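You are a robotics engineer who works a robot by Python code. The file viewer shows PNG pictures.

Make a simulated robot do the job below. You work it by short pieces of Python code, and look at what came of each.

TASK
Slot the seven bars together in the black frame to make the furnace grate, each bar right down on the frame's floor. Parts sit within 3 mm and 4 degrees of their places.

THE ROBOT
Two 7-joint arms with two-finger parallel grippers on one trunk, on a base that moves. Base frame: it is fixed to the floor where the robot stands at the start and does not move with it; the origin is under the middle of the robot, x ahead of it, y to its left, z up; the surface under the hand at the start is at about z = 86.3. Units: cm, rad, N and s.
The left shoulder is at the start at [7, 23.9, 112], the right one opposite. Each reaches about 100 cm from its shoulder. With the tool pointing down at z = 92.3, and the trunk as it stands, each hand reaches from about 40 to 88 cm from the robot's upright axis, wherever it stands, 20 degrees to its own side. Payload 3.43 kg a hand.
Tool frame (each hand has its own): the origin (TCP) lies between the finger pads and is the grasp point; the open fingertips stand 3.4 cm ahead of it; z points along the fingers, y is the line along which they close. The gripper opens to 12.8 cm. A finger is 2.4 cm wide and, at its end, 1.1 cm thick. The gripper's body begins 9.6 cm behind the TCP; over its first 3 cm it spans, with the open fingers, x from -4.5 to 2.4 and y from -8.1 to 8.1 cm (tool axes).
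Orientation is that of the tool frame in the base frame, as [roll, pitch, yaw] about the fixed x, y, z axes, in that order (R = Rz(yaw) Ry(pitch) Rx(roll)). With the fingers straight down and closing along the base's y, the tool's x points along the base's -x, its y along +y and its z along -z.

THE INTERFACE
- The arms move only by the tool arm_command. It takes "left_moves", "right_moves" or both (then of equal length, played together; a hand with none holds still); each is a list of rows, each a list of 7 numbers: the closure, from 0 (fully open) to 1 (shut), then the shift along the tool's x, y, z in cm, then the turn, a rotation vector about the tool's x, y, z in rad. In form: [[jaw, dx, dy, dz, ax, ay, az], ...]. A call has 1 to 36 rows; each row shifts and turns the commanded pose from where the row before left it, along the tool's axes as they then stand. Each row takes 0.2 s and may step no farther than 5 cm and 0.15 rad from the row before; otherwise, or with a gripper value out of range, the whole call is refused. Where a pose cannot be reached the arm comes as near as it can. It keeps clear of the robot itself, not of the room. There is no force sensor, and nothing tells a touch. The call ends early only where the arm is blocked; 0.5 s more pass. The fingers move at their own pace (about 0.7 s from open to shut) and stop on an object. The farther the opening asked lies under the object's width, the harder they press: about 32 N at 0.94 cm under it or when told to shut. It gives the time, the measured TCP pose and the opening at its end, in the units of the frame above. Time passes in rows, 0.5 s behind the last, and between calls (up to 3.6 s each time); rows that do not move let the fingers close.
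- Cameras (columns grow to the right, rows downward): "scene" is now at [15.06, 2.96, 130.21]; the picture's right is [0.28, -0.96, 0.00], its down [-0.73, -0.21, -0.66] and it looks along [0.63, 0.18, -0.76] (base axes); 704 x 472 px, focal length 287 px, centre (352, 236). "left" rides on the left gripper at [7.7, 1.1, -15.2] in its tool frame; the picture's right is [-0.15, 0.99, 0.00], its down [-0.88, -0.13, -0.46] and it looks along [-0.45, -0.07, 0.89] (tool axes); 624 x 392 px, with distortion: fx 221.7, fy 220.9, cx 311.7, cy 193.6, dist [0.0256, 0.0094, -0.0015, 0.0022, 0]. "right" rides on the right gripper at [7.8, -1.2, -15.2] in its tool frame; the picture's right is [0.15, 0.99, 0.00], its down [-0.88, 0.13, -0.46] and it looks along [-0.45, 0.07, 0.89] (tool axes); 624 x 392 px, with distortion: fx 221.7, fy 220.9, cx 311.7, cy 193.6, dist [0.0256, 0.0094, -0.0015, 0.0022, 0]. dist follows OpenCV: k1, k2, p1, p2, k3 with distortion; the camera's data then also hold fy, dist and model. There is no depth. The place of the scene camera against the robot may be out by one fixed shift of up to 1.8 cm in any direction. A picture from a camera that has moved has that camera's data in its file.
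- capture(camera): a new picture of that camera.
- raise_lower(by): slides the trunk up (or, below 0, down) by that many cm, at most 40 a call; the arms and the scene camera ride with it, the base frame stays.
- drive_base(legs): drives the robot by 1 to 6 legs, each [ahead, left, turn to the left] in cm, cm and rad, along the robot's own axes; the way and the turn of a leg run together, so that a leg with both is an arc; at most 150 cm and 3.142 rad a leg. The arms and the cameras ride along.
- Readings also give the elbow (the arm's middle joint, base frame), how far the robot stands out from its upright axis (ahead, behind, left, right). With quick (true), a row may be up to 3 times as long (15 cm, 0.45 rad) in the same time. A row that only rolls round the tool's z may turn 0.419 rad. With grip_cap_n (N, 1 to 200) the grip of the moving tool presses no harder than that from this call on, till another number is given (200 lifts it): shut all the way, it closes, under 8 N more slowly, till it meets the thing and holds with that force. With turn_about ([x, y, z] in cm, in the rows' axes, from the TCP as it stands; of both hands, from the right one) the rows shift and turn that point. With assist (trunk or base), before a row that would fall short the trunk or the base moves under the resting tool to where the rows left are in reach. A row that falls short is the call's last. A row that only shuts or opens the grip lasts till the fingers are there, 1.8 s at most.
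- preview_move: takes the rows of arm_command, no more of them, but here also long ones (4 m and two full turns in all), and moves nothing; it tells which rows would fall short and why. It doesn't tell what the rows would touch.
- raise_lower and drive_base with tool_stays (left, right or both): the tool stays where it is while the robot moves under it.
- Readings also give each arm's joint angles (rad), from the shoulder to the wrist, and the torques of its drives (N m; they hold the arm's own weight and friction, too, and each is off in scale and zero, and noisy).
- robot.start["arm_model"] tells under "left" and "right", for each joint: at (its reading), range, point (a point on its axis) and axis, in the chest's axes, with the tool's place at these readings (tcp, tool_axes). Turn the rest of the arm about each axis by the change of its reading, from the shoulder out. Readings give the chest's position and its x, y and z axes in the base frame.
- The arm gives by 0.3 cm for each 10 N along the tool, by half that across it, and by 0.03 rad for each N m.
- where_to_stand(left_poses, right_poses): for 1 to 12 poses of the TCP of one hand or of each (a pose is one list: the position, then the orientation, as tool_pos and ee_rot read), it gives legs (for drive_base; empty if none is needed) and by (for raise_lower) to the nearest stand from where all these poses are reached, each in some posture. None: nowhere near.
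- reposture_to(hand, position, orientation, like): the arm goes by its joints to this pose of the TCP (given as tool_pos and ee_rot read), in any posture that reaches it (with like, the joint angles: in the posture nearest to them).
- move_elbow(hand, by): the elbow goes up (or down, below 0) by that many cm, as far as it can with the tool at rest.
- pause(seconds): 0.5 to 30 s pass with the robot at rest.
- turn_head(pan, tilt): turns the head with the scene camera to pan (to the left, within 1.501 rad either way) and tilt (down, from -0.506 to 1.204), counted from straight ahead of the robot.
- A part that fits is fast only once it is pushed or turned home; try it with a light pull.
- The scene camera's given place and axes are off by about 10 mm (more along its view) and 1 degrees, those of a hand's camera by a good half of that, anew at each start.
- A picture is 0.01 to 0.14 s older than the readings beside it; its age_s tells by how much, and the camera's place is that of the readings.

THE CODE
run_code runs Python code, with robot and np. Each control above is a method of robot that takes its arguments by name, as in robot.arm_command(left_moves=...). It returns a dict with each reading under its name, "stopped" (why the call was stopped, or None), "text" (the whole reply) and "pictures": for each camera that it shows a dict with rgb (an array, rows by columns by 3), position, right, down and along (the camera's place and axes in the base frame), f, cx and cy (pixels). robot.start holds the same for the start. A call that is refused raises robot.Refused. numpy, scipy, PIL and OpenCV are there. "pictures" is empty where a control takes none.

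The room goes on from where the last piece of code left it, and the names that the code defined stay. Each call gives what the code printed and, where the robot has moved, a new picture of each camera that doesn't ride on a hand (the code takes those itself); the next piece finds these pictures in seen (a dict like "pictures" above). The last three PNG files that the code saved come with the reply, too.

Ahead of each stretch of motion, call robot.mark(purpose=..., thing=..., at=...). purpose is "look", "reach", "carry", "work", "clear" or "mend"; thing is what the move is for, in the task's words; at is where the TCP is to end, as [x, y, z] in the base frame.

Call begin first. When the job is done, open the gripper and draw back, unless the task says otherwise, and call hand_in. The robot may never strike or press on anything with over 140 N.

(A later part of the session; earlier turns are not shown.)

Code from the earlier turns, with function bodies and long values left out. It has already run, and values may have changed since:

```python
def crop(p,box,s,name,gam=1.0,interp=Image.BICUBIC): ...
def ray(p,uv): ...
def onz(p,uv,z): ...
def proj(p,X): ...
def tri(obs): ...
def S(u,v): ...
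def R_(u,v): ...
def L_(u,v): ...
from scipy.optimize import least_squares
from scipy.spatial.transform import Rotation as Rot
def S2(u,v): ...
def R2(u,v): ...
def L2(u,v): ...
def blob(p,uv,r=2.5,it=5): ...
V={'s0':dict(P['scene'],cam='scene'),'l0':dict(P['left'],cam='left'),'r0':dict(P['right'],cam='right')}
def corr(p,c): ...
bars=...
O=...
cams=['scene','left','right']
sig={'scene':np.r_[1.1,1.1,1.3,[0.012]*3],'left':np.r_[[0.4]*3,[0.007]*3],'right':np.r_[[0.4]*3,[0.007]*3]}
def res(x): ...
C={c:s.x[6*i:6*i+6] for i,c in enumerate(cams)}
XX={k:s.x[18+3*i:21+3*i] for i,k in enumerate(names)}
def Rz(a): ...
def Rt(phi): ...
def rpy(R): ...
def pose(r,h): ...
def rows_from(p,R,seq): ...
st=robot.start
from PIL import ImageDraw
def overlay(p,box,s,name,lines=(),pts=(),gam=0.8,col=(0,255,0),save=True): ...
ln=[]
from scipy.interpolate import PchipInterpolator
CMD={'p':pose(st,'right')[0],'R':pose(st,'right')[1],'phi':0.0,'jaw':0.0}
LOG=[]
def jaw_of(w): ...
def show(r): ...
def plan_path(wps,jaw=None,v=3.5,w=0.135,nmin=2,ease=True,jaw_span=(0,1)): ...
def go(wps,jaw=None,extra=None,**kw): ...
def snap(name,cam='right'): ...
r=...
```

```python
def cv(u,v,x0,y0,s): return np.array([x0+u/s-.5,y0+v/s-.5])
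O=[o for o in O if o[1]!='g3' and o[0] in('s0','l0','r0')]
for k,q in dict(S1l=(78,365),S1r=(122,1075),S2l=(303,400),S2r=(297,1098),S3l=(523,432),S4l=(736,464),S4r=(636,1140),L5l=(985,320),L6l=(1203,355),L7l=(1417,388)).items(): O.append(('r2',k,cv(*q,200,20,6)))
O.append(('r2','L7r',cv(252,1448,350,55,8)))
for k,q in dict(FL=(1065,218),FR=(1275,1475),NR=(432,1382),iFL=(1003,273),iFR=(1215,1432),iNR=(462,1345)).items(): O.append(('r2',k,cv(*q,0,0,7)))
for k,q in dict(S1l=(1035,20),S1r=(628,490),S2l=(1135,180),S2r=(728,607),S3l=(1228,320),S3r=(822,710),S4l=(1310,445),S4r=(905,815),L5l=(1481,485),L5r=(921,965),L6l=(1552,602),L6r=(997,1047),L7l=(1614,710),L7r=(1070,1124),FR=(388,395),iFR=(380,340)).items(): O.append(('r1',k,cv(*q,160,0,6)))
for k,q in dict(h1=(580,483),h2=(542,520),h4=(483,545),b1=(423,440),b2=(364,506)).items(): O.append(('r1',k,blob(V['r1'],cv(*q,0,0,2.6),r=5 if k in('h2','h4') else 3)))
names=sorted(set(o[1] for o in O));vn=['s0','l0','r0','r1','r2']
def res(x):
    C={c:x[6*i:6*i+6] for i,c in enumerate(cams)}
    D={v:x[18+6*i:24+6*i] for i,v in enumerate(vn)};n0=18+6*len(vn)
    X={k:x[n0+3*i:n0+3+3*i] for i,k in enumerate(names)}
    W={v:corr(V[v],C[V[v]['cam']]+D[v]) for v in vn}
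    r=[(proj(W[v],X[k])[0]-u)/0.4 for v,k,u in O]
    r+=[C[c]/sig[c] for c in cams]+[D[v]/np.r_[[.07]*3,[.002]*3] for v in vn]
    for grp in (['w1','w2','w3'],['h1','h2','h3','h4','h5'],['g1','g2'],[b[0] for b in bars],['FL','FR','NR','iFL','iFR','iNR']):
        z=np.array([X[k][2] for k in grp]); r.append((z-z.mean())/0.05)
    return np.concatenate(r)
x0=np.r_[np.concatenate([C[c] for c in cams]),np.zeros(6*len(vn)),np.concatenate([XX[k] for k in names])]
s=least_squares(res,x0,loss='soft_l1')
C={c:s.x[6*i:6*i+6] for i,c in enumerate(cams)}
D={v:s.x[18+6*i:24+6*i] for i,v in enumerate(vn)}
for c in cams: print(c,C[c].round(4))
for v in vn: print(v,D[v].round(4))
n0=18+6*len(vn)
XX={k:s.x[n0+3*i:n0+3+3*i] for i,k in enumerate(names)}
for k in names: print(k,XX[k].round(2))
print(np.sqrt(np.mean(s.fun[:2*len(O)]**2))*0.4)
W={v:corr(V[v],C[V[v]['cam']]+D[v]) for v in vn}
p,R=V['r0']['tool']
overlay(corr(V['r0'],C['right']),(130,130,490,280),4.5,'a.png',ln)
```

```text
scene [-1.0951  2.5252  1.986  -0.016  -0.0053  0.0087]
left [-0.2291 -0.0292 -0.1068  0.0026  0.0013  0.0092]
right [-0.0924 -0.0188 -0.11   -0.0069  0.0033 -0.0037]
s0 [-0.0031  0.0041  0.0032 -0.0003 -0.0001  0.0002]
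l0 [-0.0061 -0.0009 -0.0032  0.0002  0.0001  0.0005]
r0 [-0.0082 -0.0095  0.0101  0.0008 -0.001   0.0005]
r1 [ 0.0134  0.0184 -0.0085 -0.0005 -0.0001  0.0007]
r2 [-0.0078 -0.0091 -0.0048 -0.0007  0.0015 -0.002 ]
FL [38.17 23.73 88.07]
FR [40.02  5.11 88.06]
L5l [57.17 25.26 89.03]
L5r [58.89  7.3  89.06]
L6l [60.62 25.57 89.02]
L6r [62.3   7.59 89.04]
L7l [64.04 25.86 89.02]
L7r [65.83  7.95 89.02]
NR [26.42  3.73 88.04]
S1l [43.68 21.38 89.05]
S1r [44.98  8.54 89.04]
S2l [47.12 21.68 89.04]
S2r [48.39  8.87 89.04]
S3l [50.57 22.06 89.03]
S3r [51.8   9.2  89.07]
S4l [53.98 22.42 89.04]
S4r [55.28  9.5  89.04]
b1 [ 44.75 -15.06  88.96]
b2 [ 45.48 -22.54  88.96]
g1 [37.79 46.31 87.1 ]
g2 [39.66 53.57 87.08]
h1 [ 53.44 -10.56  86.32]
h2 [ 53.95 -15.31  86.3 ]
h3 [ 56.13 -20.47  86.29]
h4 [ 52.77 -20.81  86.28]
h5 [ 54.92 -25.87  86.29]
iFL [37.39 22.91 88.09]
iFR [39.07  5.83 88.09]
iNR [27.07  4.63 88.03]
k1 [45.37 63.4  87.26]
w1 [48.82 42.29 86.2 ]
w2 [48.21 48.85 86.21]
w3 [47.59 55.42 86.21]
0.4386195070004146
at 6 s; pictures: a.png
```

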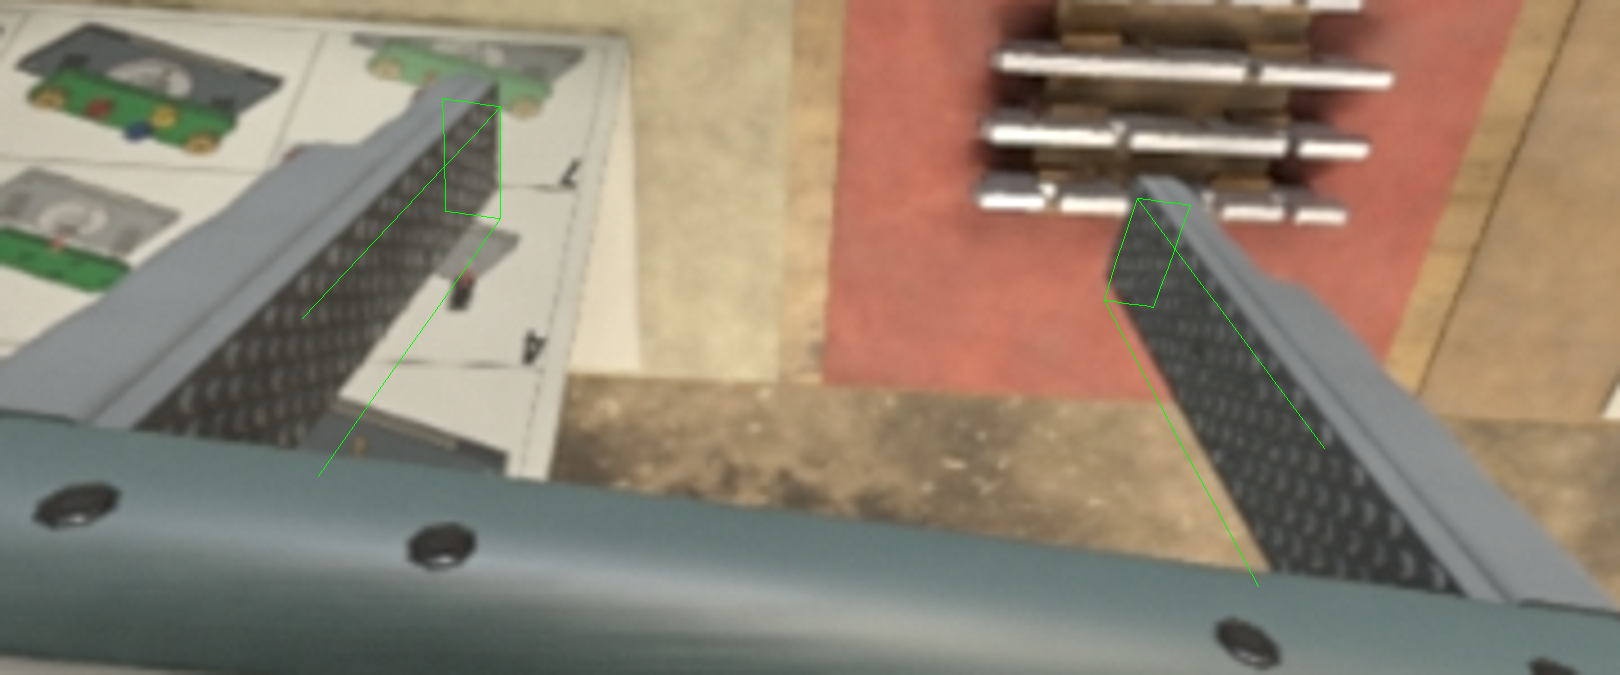

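```python
lib=r'''
import numpy as np, cv2
from scipy.ndimage import map_coordinates, gaussian_filter
from scipy.optimize import least_squares
from scipy.spatial.transform import Rotation as Rot
def rv(v):
    return cv2.Rodrigues(np.asarray(v,float))[0]
def rz(a):
    c,s=np.cos(a),np.sin(a);return np.array([[c,-s,0],[s,c,0],[0,0,1]])
SL={'S1':'UDD','S2':'UDU','S3':'DDD','S4':'UUU','L5':'DDUD','L6':'UDUD','L7':'UDUU'}  # in order of rising s
SEAT={'S1':'c4','S2':'c1','S3':'c2','S4':'c3','L5':'rN','L6':'rF','L7':'rM'}
def barprof(g,b):
    pos=[g[k] for k in (('rN','rM','rF') if b[0]=='S' else ('c4','c3','c2','c1'))]
    L=g['LS'] if b[0]=='S' else g['LL']; B=L-g['ear']
    H=g['H'];w=g['sw']/2;c=g['sc'];cz=g['scz']
    P=[(-L,-g['ch']),(-L+g['ch'],0)]
    for s,k in zip(pos,SL[b]):
        if k=='U': P+=[(s-w-c,0),(s-w,-cz),(s-w,-g['sd']),(s+w,-g['sd']),(s+w,-cz),(s+w+c,0)]
    P+=[(L-g['ch'],0),(L,-g['ch']),(L,-g['eh']),(B,-g['eh']),(B,-H)]
    for s,k in list(zip(pos,SL[b]))[::-1]:
        if k=='D': P+=[(s+w+c,-H),(s+w,-H+cz),(s+w,-H+g['sd']),(s-w,-H+g['sd']),(s-w,-H+cz),(s-w-c,-H)]
    P+=[(-B,-H),(-B,-g['eh']),(-L,-g['eh'])]
    return np.array(P)
def wallprof(g,pos,L):
    w=g['nw']/2;c=g['nc'];cz=g['ncz']
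    P=[(-L,0)]
    for s in pos: P+=[(s-w-c,0),(s-w,-cz),(s-w,-g['nd']),(s+w,-g['nd']),(s+w,-cz),(s+w+c,0)]
    P+=[(L,0),(L,-g['fh']),(-L,-g['fh'])]
    return np.array(P)
def frame_parts(g,o,R):
    out={}
    cols=[g[k] for k in ('c4','c3','c2','c1')];rows=[g[k] for k in ('rN','rM','rF')]
    pc=wallprof(g,cols,g['Lh']);pr=wallprof(g,rows,g['Wh'])
    Ry=R@rz(np.pi/2)
    out['wF']=(o+R[:,0]*(g['Wh']-g['tw']/2),Ry,pc,g['tw']);out['wN']=(o-R[:,0]*(g['Wh']-g['tw']/2),Ry,pc,g['tw'])
    out['wL']=(o+R[:,1]*(g['Lh']-g['tw']/2),R,pr,g['tw']);out['wR']=(o-R[:,1]*(g['Lh']-g['tw']/2),R,pr,g['tw'])
    a=g['Wh']-g['tw']
    out['floor']=(o,R,np.array([(-a,-g['fd']),(a,-g['fd']),(a,-g['fh']),(-a,-g['fh'])]),2*(g['Lh']-g['tw']))
    return out
def verts(part):
    o,R,P,t=part
    a=o+P[:,:1]*R[:,0]+P[:,1:]*R[:,2]
    return np.r_[a+R[:,1]*t/2,a-R[:,1]*t/2]
def edges(part):
    n=len(part[2]);i=np.arange(n);j=(i+1)%n
    return np.r_[np.c_[i,j],np.c_[i+n,j+n],np.c_[i,i+n]]
def inpoly(P,Q):
    x,y=Q[...,0],Q[...,1];ins=np.zeros(x.shape,bool)
    for a,b in zip(P,np.roll(P,-1,0)):
        if a[1]!=b[1]: ins^=((a[1]>y)!=(b[1]>y))&(x<(b[0]-a[0])*(y-a[1])/(b[1]-a[1])+a[0])
    return ins
def hidden(X,c,parts,eps=0.03):
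    h=np.zeros(len(X),bool)
    d=c-X;d/=np.linalg.norm(d,axis=1,keepdims=True)
    for o,R,P,t in parts.values():
        x=(X-o)@R;e=d@R;e[np.abs(e)<1e-9]=1e-9
        lo=np.array([P[:,0].min(),-t/2,P[:,1].min()])+2e-3;hi=np.array([P[:,0].max(),t/2,P[:,1].max()])-2e-3
        a=(lo-x)/e;b=(hi-x)/e
        t0=np.maximum(np.minimum(a,b).max(1),eps);t1=np.maximum(a,b).min(1)
        m=np.where((t1>t0)&~h)[0]
        if len(m):
            tt=t0[m,None]+(t1-t0)[m,None]*np.linspace(0.01,.99,14)
            Q=x[m,None,:]+tt[...,None]*e[m,None,:]
            h[m]|=inpoly(P,Q[...,[0,2]]).any(1)
    return h
'''
open('lib.py','w').write(lib);exec(lib)
G=dict(fx=32.3,fy=13.75,fz=88.06,fa=np.radians(5.7),Lh=9.36,Wh=6.83,tw=0.8,c1=6.2,c2=2.58,c3=-1.67,c4=-5.54,rF=3.25,rM=-0.38,rN=-3.94,nw=0.75,nc=0.15,ncz=0.2,nd=0.8,fh=2.4,fd=2.0,
  t=0.6,H=3.0,LS=6.83,LL=9.36,ear=0.9,eh=1.5,ch=0.4,sw=0.75,sc=0.12,scz=0.2,sd=1.5,bz=89.04,
  fgx=0.4,fgw=2.4,fgz=3.4,fgy=0.0,fgo=0.0)
SIGN={'S1':-1,'S2':1,'S3':1,'S4':-1,'L5':1,'L6':-1,'L7':1}
for b in SL:
    m=(XX[b+'l']+XX[b+'r'])/2;G[b+'x'],G[b+'y']=m[:2];G[b+'a']=np.radians(5.6);G[b+'l']=0.
for c in cams:
    for i in range(6): G[f'C{c}{i}']=C[c][i]
for v in vn:
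    for i in range(6): G[f'D{v}_{i}']=D[v][i]
    V[v]['state']={b:'rack' for b in SL}
# nominal mount of the right camera, mean over readings
Ms=[(V[k]['tool'][1].T@(V[k]['position']-V[k]['tool'][0]),V[k]['tool'][1].T@np.c_[V[k]['right'],V[k]['down'],V[k]['along']]) for k in ('r0','r1','r2')]
MP=np.array([7.8,-1.2,-15.2]);MR=Rot.from_matrix([m[1] for m in Ms]).mean().as_matrix()
def nomR(p):
    U,_,Vt=np.linalg.svd(np.c_[p['right'],p['down'],p['along']]);return U@Vt
def view(g,v):
    p=V[v];c=np.array([g[f"C{p['cam']}{i}"] for i in range(6)]);d=np.array([g.get(f'D{v}_{i}',0) for i in range(6)])
    if 'R' not in p: p['R']=nomR(p)
    o=p['position']+p['R']@d[:3];R=p['R']@rv(d[3:])
    q={k:p[k] for k in ('f','fy','cx','cy','dist','rgb') if k in p}
    q['position']=o+R@c[:3];q['right'],q['down'],q['along']=(R@rv(c[3:])).T
    if p['cam']=='right':
        q['TR']=R@MR.T;q['Tp']=o-q['TR']@MP
    return q
def barpose(g,b,state,q=None):
    if state=='rack':
        R=rz(g[b+'a']+SIGN[b]*np.pi/2)@rv([g[b+'l']*SIGN[b],0,0])
        return np.array([g[b+'x'],g[b+'y'],g['bz']]),R
def parts_of(g,v,q):
    ps=frame_parts(g,np.array([g['fx'],g['fy'],g['fz']]),rz(g['fa']))
    for b,s_ in V[v]['state'].items():
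        if s_ is None: continue
        o,R=barpose(g,b,s_,q);ps[b]=(o,R,barprof(g,b),g['t'])
    if 'TR' in q:
        for sg,n in ((1,'fgA'),(-1,'fgB')):
            w=g['fgw']/2
            ps[n]=(q['Tp']+q['TR']@[g['fgx'],g['fgy']+sg*(V[v]['open']/2+g['fgo']+0.55),0],q['TR'],np.array([(-w,g['fgz']),(w,g['fgz']),(w,-9),(-w,-9)]),1.1)
    return ps
def draw(g,v,box,s,name,gam=0.7,only=None):
    q=view(g,v);ps=parts_of(g,v,q)
    im=overlay(q,box,s,name,gam=gam,save=False);d=ImageDraw.Draw(im)
    for n,pt in ps.items():
        if only and n not in only: continue
        Vx=verts(pt);E=edges(pt);X=[]
        for a,b in E:
            k=max(3,int(np.linalg.norm(Vx[a]-Vx[b])/0.08));X.append(np.linspace(Vx[a],Vx[b],k))
        X=np.concatenate(X);X=X[~hidden(X,q['position'],ps)]
        U=(proj(q,X)+.5-np.array(box[:2]))*s
        for u in U: d.rectangle([u[0]-.5,u[1]-.5,u[0]+.5,u[1]+.5],fill=(0,255,0) if n[0] in 'wf' else (0,80,255))
    im.save(name)
draw(G,'r2',(0,0,200,220),7,'a.png',0.55)
draw(G,'r2',(200,50,450,245),6.5,'b.png')
draw(G,'s0',(295,150,415,270),11,'c.png')
```

```text
at 6 s; pictures: a.png, b.png, c.png
```

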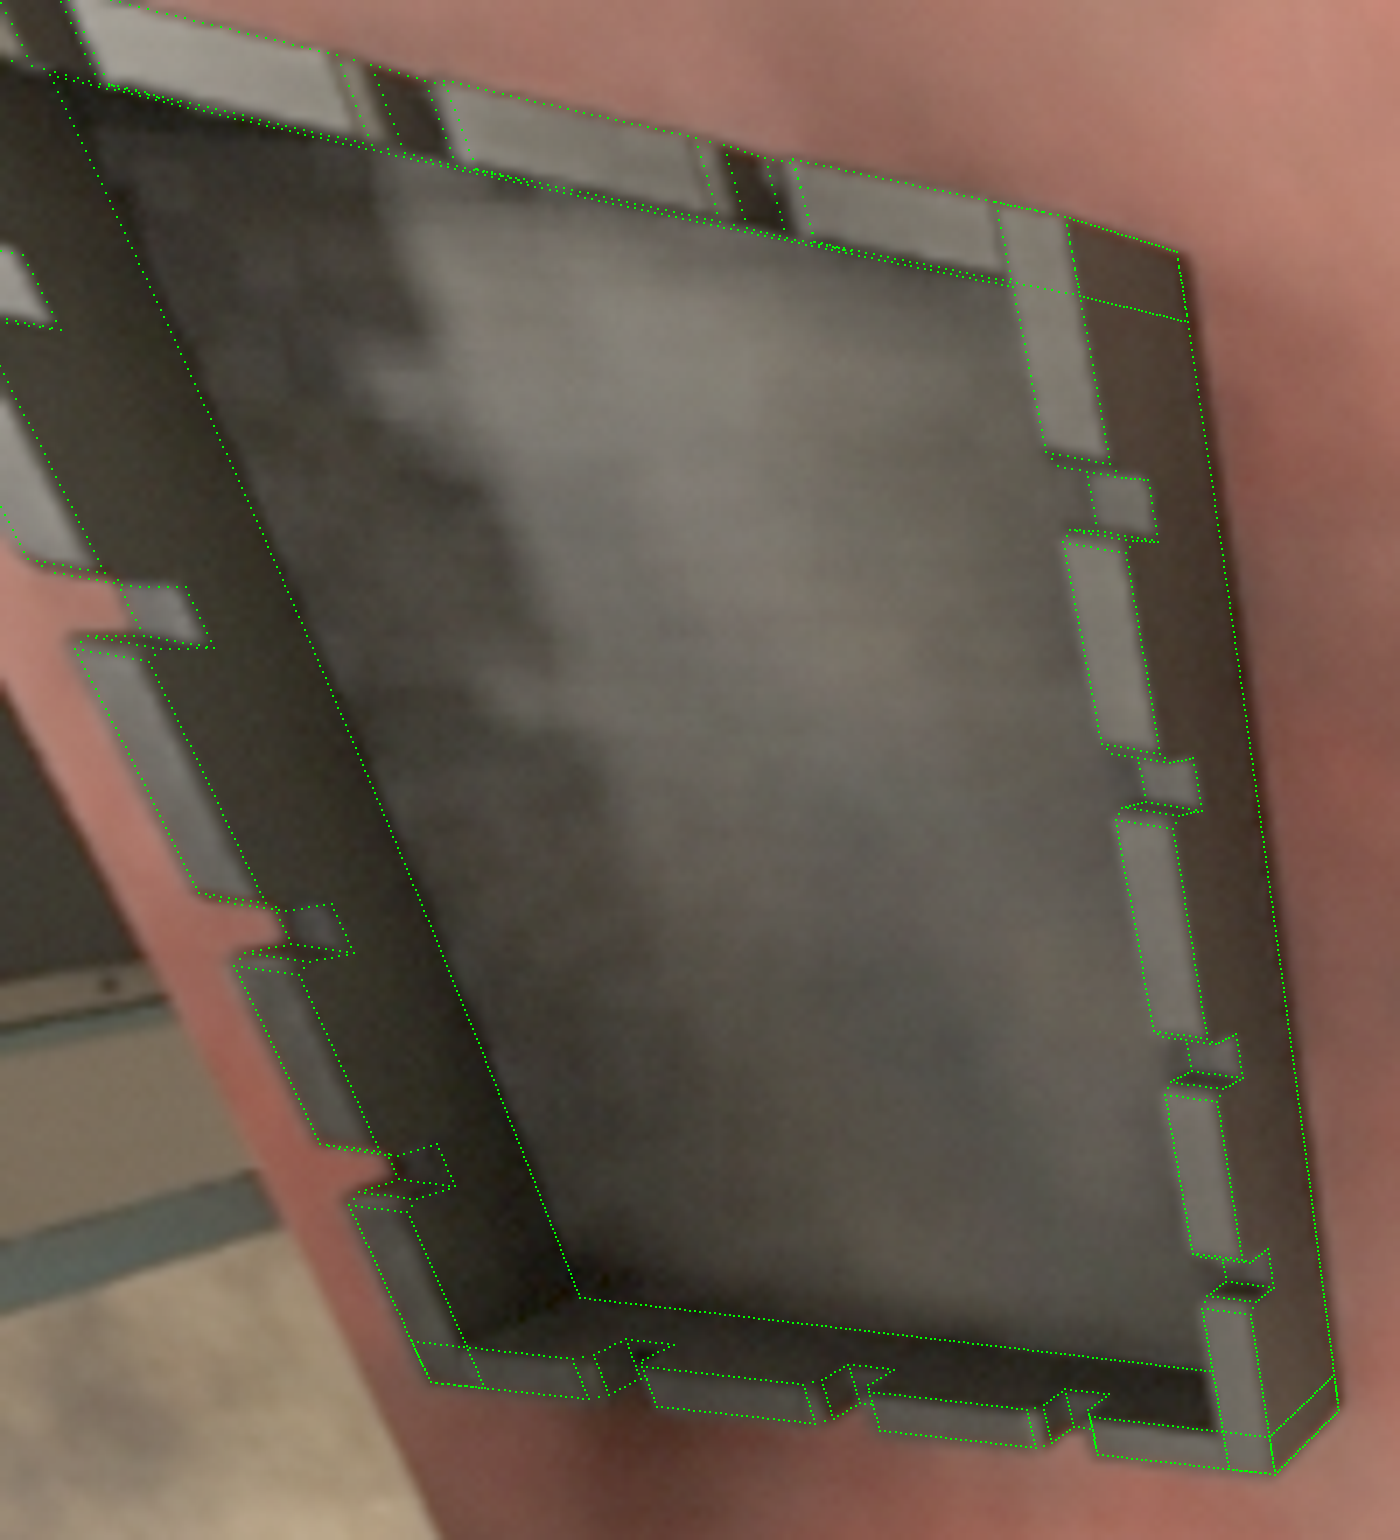

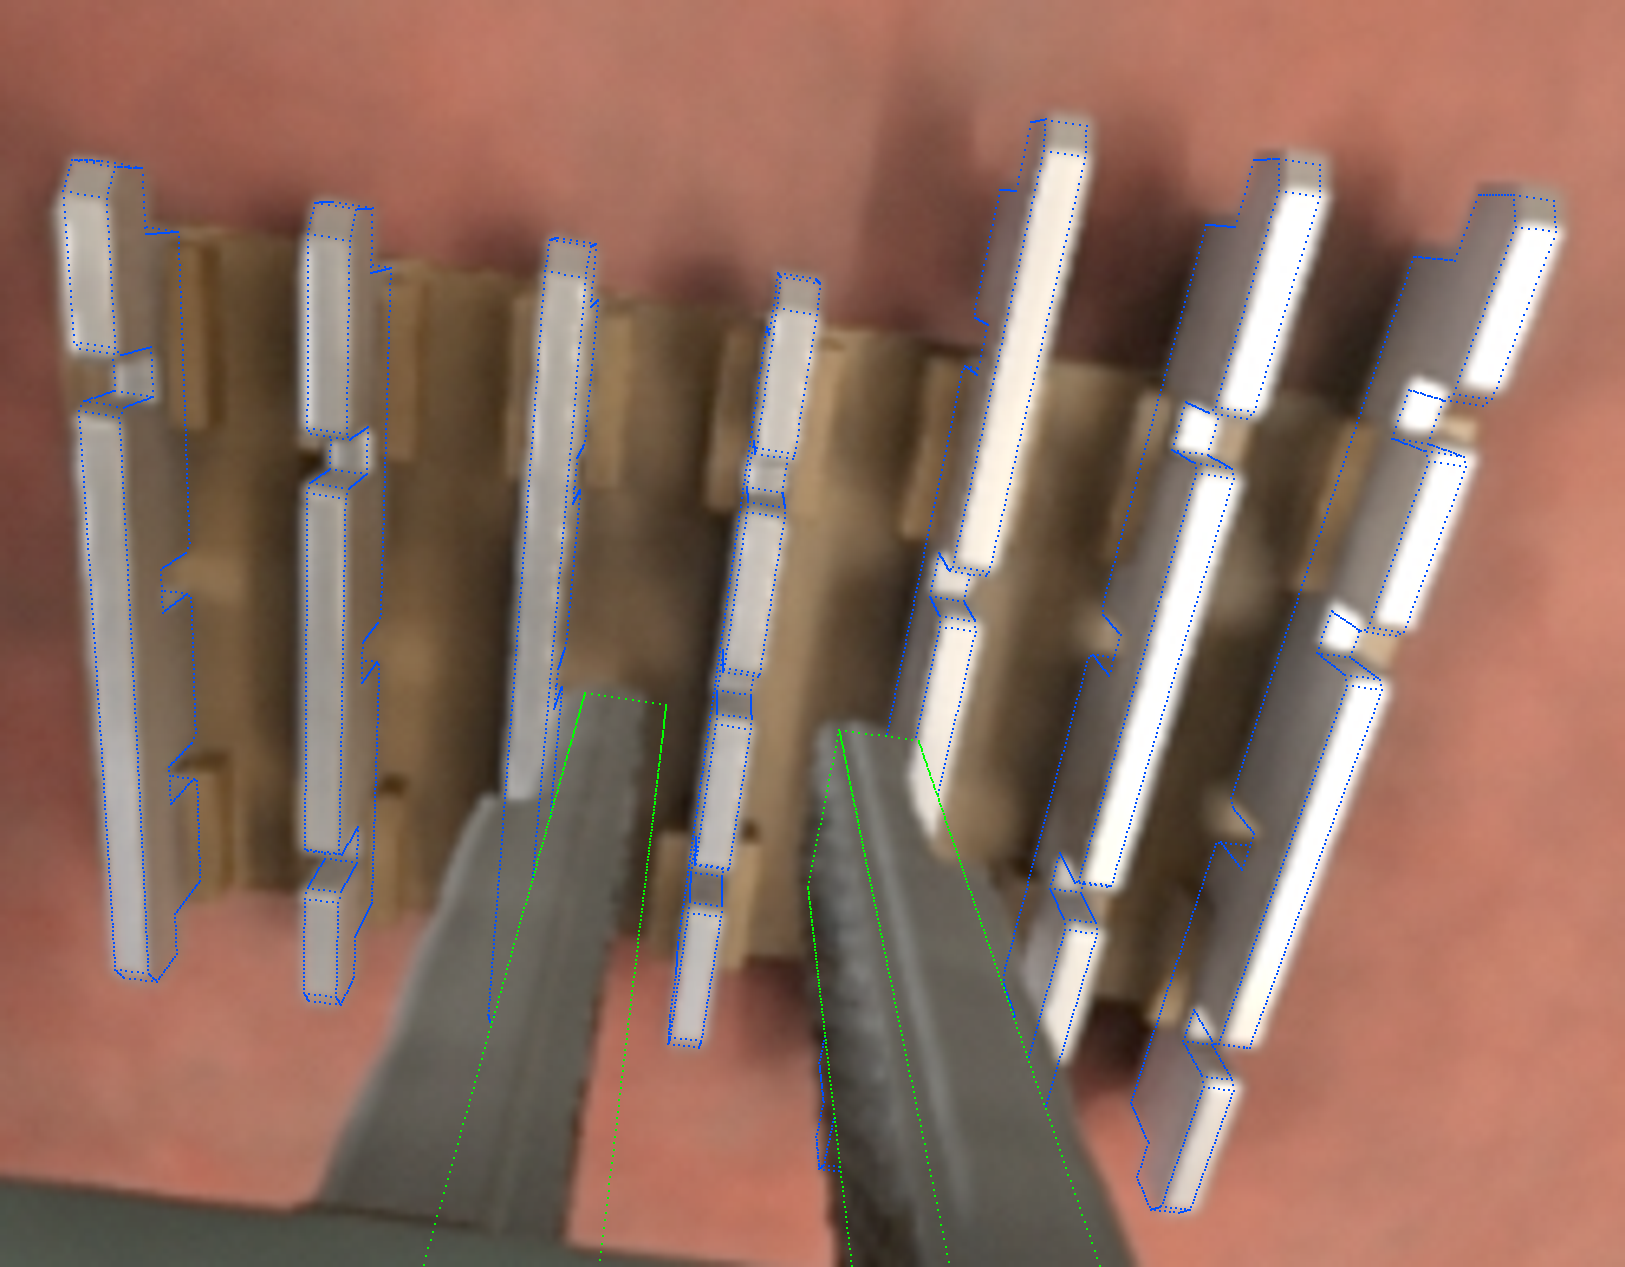

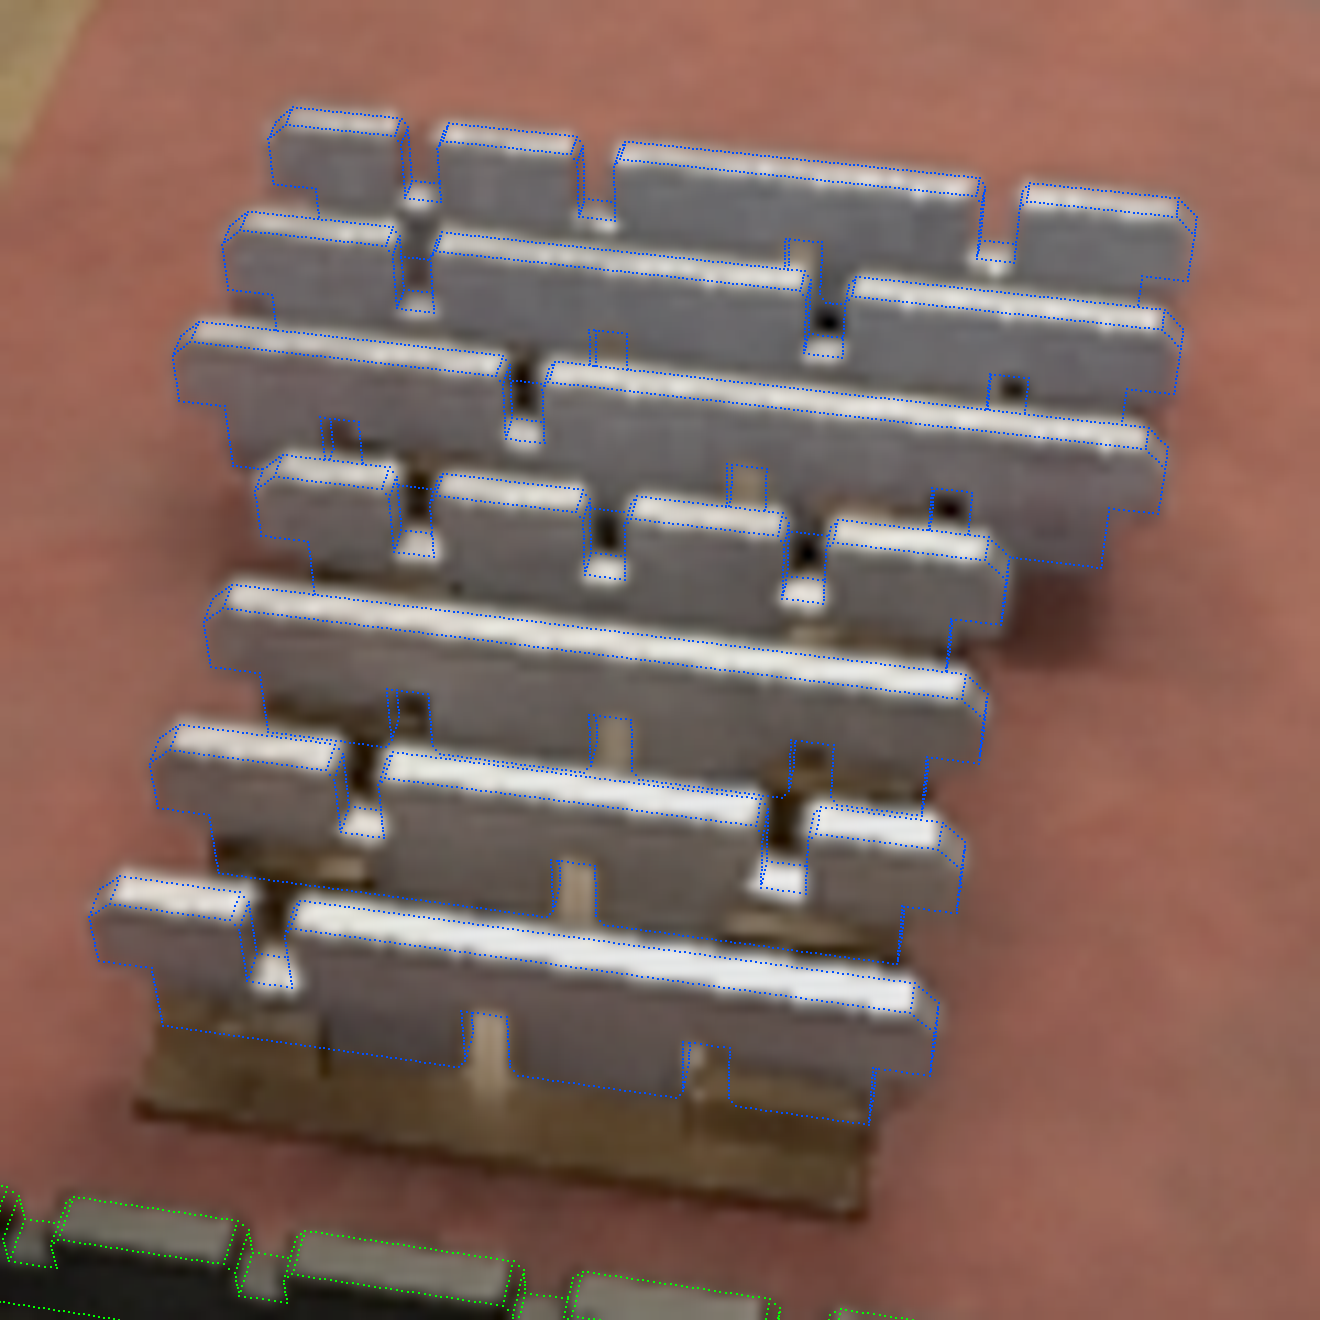

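```python
def occluders(g,v,q):
    oc={}
    if 'TR' in q:
        for sg,n in ((1,'oA'),(-1,'oB')):
            w=g['fgw']/2+0.1
            oc[n]=(q['Tp']+q['TR']@[g['fgx'],g['fgy']+sg*(V[v]['open']/2+1.5),0],q['TR'],np.array([(-w,2.0),(w,2.0),(w,-9),(-w,-9)]),2.0)
            oc[n+'2']=(q['Tp']+q['TR']@[g['fgx'],g['fgy']+sg*(V[v]['open']/2+.55),0],q['TR'],np.array([(-w,g['fgz']+.1),(w,g['fgz']+.1),(w,-9),(-w,-9)]),1.35)
    return oc
def imgmask(v,U):
    h,w=V[v]['rgb'].shape[:2]
    m=(U[:,0]>3)&(U[:,0]<w-4)&(U[:,1]>3)&(U[:,1]<h-4)
    if V[v]['cam']=='right': m&=(U[:,1]<220+(U[:,0]-130)*0.125)|((U[:,0]<120)&(U[:,1]<220+(120-U[:,0])*0.75)&(U[:,1]<260))
    if V[v]['cam']=='left': m&=(U[:,1]<230)&~((U[:,0]>195-(U[:,1]-195)*0.9)&(U[:,0]<254)&(U[:,1]>170)&(U[:,0]+U[:,1]>395))
    for poly in V[v].get('mask',[]): m&=~inpoly(np.array(poly,float),U)
    return m
def sample(g,v,rad=1.6,step=1.5,thr=5,only=None):
    q=view(g,v);ps=parts_of(g,v,q);oc=occluders(g,v,q)
    if 'sm' not in V[v]: V[v]['sm']=[gaussian_filter(V[v]['rgb'][...,c].astype(float),0.5) for c in range(3)]
    rec=[];allU=[]
    for n,pt in ps.items():
        Vx=verts(pt);E=edges(pt);U=proj(q,Vx);nn=len(pt[2]);L=[]
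        for ie,(a,b) in enumerate(E):
            l=np.linalg.norm(U[a]-U[b])
            if not np.isfinite(l) or l>900: continue
            k=max(1,int((l-1.6)/step)+1)
            fs=0.5+(np.arange(k)-(k-1)/2)*step/max(l,1e-3)
            L+=[(ie,a,b,f,l) for f in fs]
        if not L: continue
        L=np.array(L);ie,a,b=[L[:,i].astype(int) for i in range(3)];f=L[:,3:4]
        X=Vx[a]*(1-f)+Vx[b]*f;u=proj(q,X);ok=imgmask(v,u)&((X-q['position'])@q['along']>3)
        if not ok.any(): continue
        occ=dict(ps)
        if not n.startswith('fg'): occ.update(oc)
        ok[ok]&=~hidden(X[ok],q['position'],occ)
        loc=(X-pt[0])@pt[1]
        if n in('wL','wR'): ok&=np.abs(loc[:,0])<g['Wh']-g['tw']-0.02 
        if n in('wF','wN'): ok&=~((np.abs(loc[:,0])>g['Lh']-g['tw']-0.02)&(np.abs((X-np.array([g['fx'],g['fy'],0]))@rz(g['fa'])[:,0])<g['Wh']-0.02)&(np.abs(loc[:,0])<g['Lh']-0.01)|((np.abs(loc[:,0])>g['Lh']-0.01)&(loc[:,2]<-0.01)&(np.abs((X-np.array([g['fx'],g['fy'],0]))@rz(g['fa'])[:,0])<g['Wh']-g['tw']+0.02)))
        t=proj(q,X+(Vx[b]-Vx[a])*0.01)-u;t/=np.linalg.norm(t,axis=1,keepdims=True)+1e-12
        use=ok&(L[:,4]>2.2)
        if only is not None and not any(n.startswith(o) for o in only): use[:]=False
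        if n in SL and V[v]['state'][n]=='rack': use&=(loc[:,2]>-1.9)|((n[0]=='L')&(np.abs(loc[:,0])>6.6))
        if n.startswith('fg'):
            inner=loc[:,1]*(1 if n=='fgA' else -1)<-0.5
            use&=inner|(loc[:,2]>g['fgz']-0.01)&(loc[:,0]>1)&(np.abs(loc[:,1])<0.35)
        allU.append((u[ok],t[ok],np.array([hash(n)%100000*1000+i for i in ie[ok]])))
        rec.append((n,a[use],b[use],f[use],u[use],t[use],np.array([hash(n)%100000*1000+i for i in ie[use]])))
    from scipy.spatial import cKDTree
    AU=np.concatenate([x[0] for x in allU]);AT=np.concatenate([x[1] for x in allU]);AI=np.concatenate([x[2] for x in allU]);tree=cKDTree(AU)
    out=[];ss=np.arange(-rad-.5,rad+.51,0.1)
    for n,a,b,f,u,t,I in rec:
        if not len(a): continue
        nr=np.c_[-t[:,1],t[:,0]];keep=np.ones(len(a),bool)
        for i,nb in enumerate(tree.query_ball_point(u,2.4)):
            nb=np.array(nb,int);nb=nb[AI[nb]!=I[i]]
            if len(nb):
                dn=np.abs((AU[nb]-u[i])@nr[i])
                if ((np.abs(AT[nb]@t[i])>0.8)&(dn>0.45)&(np.abs((AU[nb]-u[i])@t[i])<1.0)).any(): keep[i]=False
        Pn=u[:,None,:]+ss[None,:,None]*nr[:,None,:]
        pr=np.stack([map_coordinates(c,[Pn[...,1],Pn[...,0]],order=3,prefilter=True,mode='nearest') for c in V[v]['sm']],-1)
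        gr=np.linalg.norm(pr[:,10:]-pr[:,:-10],axis=-1)/np.sqrt(3);sc=ss[5:-5]
        j=gr.argmax(1);gm=gr.max(1);keep&=(j>0)&(j<gr.shape[1]-1)&(gm>thr)
        j=np.clip(j,1,gr.shape[1]-2);ii=np.arange(len(j))
        y0,y1,y2=gr[ii,j-1],gr[ii,j],gr[ii,j+1];off=sc[j]+0.1*np.clip(0.5*(y0-y2)/(y0-2*y1+y2-1e-9),-.5,.5)
        w=np.clip(gm/15,0.4,1)*(0.5 if n.startswith('fg') else 1)
        if keep.any(): out.append((n,a[keep],b[keep],f[keep],(u+off[:,None]*nr)[keep],nr[keep],w[keep]))
    return out
def eres(g,v,Sm):
    q=view(g,v);ps=parts_of(g,v,q);X=[]
    for n,a,b,f,u,nr,w in Sm:
        Vx=verts(ps[n]);X.append(Vx[a]*(1-f)+Vx[b]*f)
    U=proj(q,np.concatenate(X))
    return ((U-np.concatenate([s[4] for s in Sm]))*np.concatenate([s[5] for s in Sm])).sum(1)*np.concatenate([s[6] for s in Sm])
PRI={}
for k in ('tw','nw','nc','ncz','nd','fh','fd','t','H','ear','eh','ch','sw','sc','scz','sd','Lh','Wh','LS','LL'): PRI[k]=(G[k],0.2)
PRI.update(fgx=(0,0.5),fgw=(2.4,0.05),fgz=(3.4,0.03),fgy=(0,0.05),fgo=(0,0.05))
for c in cams:
    for i in range(6): PRI[f'C{c}{i}']=(0,sig[c][i])
for b in SL: PRI[b+'l']=(0,0.02);PRI[b+'a']=(np.radians(5.6),0.01)
def prior(k):
    if k in PRI: return PRI[k]
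    if k[0]=='D': return (0,0.07 if int(k[-1])<3 else 0.002)
    return None
PT=[k for k in names if k[0] in 'whgbk']
for k in PT:
    for i in range(3): G[f'P{k}{i}']=XX[k][i]
def fit(g,views,keys,its=3,rad=1.6,pts=False,only=None,verbose=True,sg=0.7):
    g=dict(g)
    for k in keys: g.setdefault(k,0.0)
    pk=[k for k in keys if prior(k)];pm=np.array([prior(k)[0] for k in pk]);psg=np.array([prior(k)[1] for k in pk])
    def pres(g):
        r=[(np.array([g[k] for k in pk])-pm)/psg] if pk else [np.zeros(0)]
        if pts:
            Wv={v:view(g,v) for v in set(o[0] for o in O)}
            r+=[(proj(Wv[v],np.array([g[f'P{k}{i}'] for i in range(3)]))[0]-u)/0.4 for v,k,u in O if k in PT]
        return np.concatenate(r)
    for it in range(its):
        SM={v:sample(g,v,rad if it<max(1,its-2) else min(rad,1.2),only=only) for v in views}
        for inner in range(2):
            r0={v:eres(g,v,SM[v]) for v in views};p0=pres(g)
            wt={v:1/np.sqrt(1+(r0[v]/0.35)**2)/sg for v in views}
            J=[]
            for k in keys:
                h=dict(g);h[k]+=1e-4;col=[]
                for v in views:
                    dep=not((k[0]=='D' and not k.startswith(f'D{v}_')) or k[0]=='P' or (k[0]=='C' and not k.startswith('C'+V[v]['cam'])))
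                    col.append((eres(h,v,SM[v])-r0[v])*wt[v]/1e-4 if dep else np.zeros(len(r0[v])))
                J.append(np.concatenate(col+[(pres(h)-p0)/1e-4]))
            J=np.array(J).T;r=np.concatenate([r0[v]*wt[v] for v in views]+[p0])
            A=J.T@J+1e-6*np.eye(len(keys));dx=-np.linalg.solve(A,J.T@r)
            for k,d_ in zip(keys,dx): g[k]+=d_
    sd=dict(zip(keys,np.sqrt(np.diag(np.linalg.inv(A)))))
    if verbose: print({v:(len(r0[v]),round(float(np.sqrt(np.mean(r0[v]**2))),2)) for v in views})
    return g,sd
def dk(v): return [f'D{v}_{i}' for i in range(6)]
def pr(g,sd,keys): print(', '.join(f'{k}={g[k]:.4f}±{sd[k]:.4f}' if sd[k]<0.005 else f'{k}={g[k]:.3f}±{sd[k]:.3f}' for k in keys))
GEO=['fx','fy','fz','fa','Lh','Wh','tw','c1','c2','c3','c4','rF','rM','rN','nw','nc','ncz','nd','fh','fd','t','H','LS','LL','ear','eh','ch','sw','sc','scz','sd','bz']
FG=['fgx','fgw','fgz','fgy','fgo']
BK=[b+k for b in SL for k in 'xyal']
CK=[f'C{c}{i}' for c in cams for i in range(6)]
PK=[f'P{k}{i}' for k in PT for i in range(3)]
import time;t0=time.time()
G['fgy']=-0.25;PRI['fgy']=(0,0.3)
G1,sd=fit(G,vn,GEO+FG+BK+CK+PK+sum([dk(v) for v in vn],[]),its=4,rad=2.0,pts=True)
print(time.time()-t0)
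for ks in (GEO,FG,BK,CK,sum([dk(v) for v in vn],[])): pr(G1,sd,ks)
draw(G1,'r0',(130,0,500,280),4.4,'a.png')
draw(G1,'r2',(200,50,450,245),6.5,'b.png')
draw(G1,'r1',(160,0,440,260),5.5,'c.png')
```

```text
{'s0': (1139, 0.31), 'l0': (833, 0.2), 'r0': (1211, 0.18), 'r1': (1400, 0.18), 'r2': (2108, 0.22)}
28.11104130744934
fx=32.585±0.147, fy=13.638±0.103, fz=89.035±0.161, fa=0.0980±0.0019, Lh=9.320±0.035, Wh=6.802±0.026, tw=0.773±0.006, c1=6.218±0.029, c2=2.594±0.017, c3=-1.621±0.031, c4=-5.423±0.026, rF=3.201±0.018, rM=-0.434±0.017, rN=-3.809±0.020, nw=0.706±0.018, nc=0.143±0.016, ncz=0.163±0.021, nd=0.820±0.014, fh=2.747±0.021, fd=2.203±0.021, t=0.6726±0.0049, H=3.099±0.050, LS=6.810±0.029, LL=9.300±0.038, ear=0.824±0.027, eh=1.653±0.048, ch=0.465±0.014, sw=0.726±0.020, sc=0.083±0.022, scz=0.160±0.057, sd=1.626±0.029, bz=90.021±0.158
fgx=0.127±0.104, fgw=2.346±0.017, fgz=3.405±0.030, fgy=-0.083±0.091, fgo=0.081±0.013
S1x=44.560±0.113, S1y=14.822±0.095, S1a=0.0969±0.0022, S1l=-0.002±0.010, S2x=47.944±0.105, S2y=15.154±0.094, S2a=0.0976±0.0022, S2l=-0.004±0.009, S3x=51.353±0.099, S3y=15.500±0.094, S3a=0.0987±0.0026, S3l=-0.000±0.018, S4x=54.735±0.094, S4y=15.845±0.092, S4a=0.0984±0.0024, S4l=-0.008±0.010, L5x=58.134±0.090, L5y=16.187±0.093, L5a=0.0979±0.0021, L5l=-0.007±0.007, L6x=61.535±0.089, L6y=16.505±0.093, L6a=0.0977±0.0021, L6l=0.002±0.007, L7x=64.927±0.089, L7y=16.840±0.093, L7a=0.0981±0.0022, L7l=0.007±0.008
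Cscene0=-0.968±0.148, Cscene1=1.709±0.188, Cscene2=1.845±0.173, Cscene3=-0.0170±0.0025, Cscene4=-0.0046±0.0026, Cscene5=0.0040±0.0025, Cleft0=-0.161±0.155, Cleft1=0.242±0.148, Cleft2=-0.341±0.142, Cleft3=0.0014±0.0025, Cleft4=-0.0039±0.0024, Cleft5=0.0044±0.0025, Cright0=0.083±0.092, Cright1=0.482±0.102, Cright2=-0.546±0.082, Cright3=-0.0059±0.0013, Cright4=0.0004±0.0012, Cright5=-0.0065±0.0015
Ds0_0=-0.004±0.070, Ds0_1=0.007±0.070, Ds0_2=0.005±0.070, Ds0_3=-0.0005±0.0020, Ds0_4=-0.0001±0.0020, Ds0_5=0.0001±0.0020, Dl0_0=-0.005±0.069, Dl0_1=0.007±0.069, Dl0_2=-0.010±0.069, Dl0_3=0.0001±0.0019, Dl0_4=-0.0003±0.0019, Dl0_5=0.0004±0.0019, Dr0_0=-0.013±0.065, Dr0_1=-0.012±0.063, Dr0_2=0.049±0.060, Dr0_3=0.0008±0.0015, Dr0_4=-0.0000±0.0013, Dr0_5=-0.0001±0.0012, Dr1_0=0.019±0.053, Dr1_1=0.011±0.052, Dr1_2=-0.073±0.045, Dr1_3=0.0002±0.0014, Dr1_4=-0.0003±0.0013, Dr1_5=-0.0005±0.0012, Dr2_0=-0.007±0.063, Dr2_1=0.002±0.063, Dr2_2=0.029±0.060, Dr2_3=-0.0006±0.0013, Dr2_4=0.0003±0.0012, Dr2_5=0.0001±0.0011
at 6 s; pictures: a.png, b.png, c.png
```

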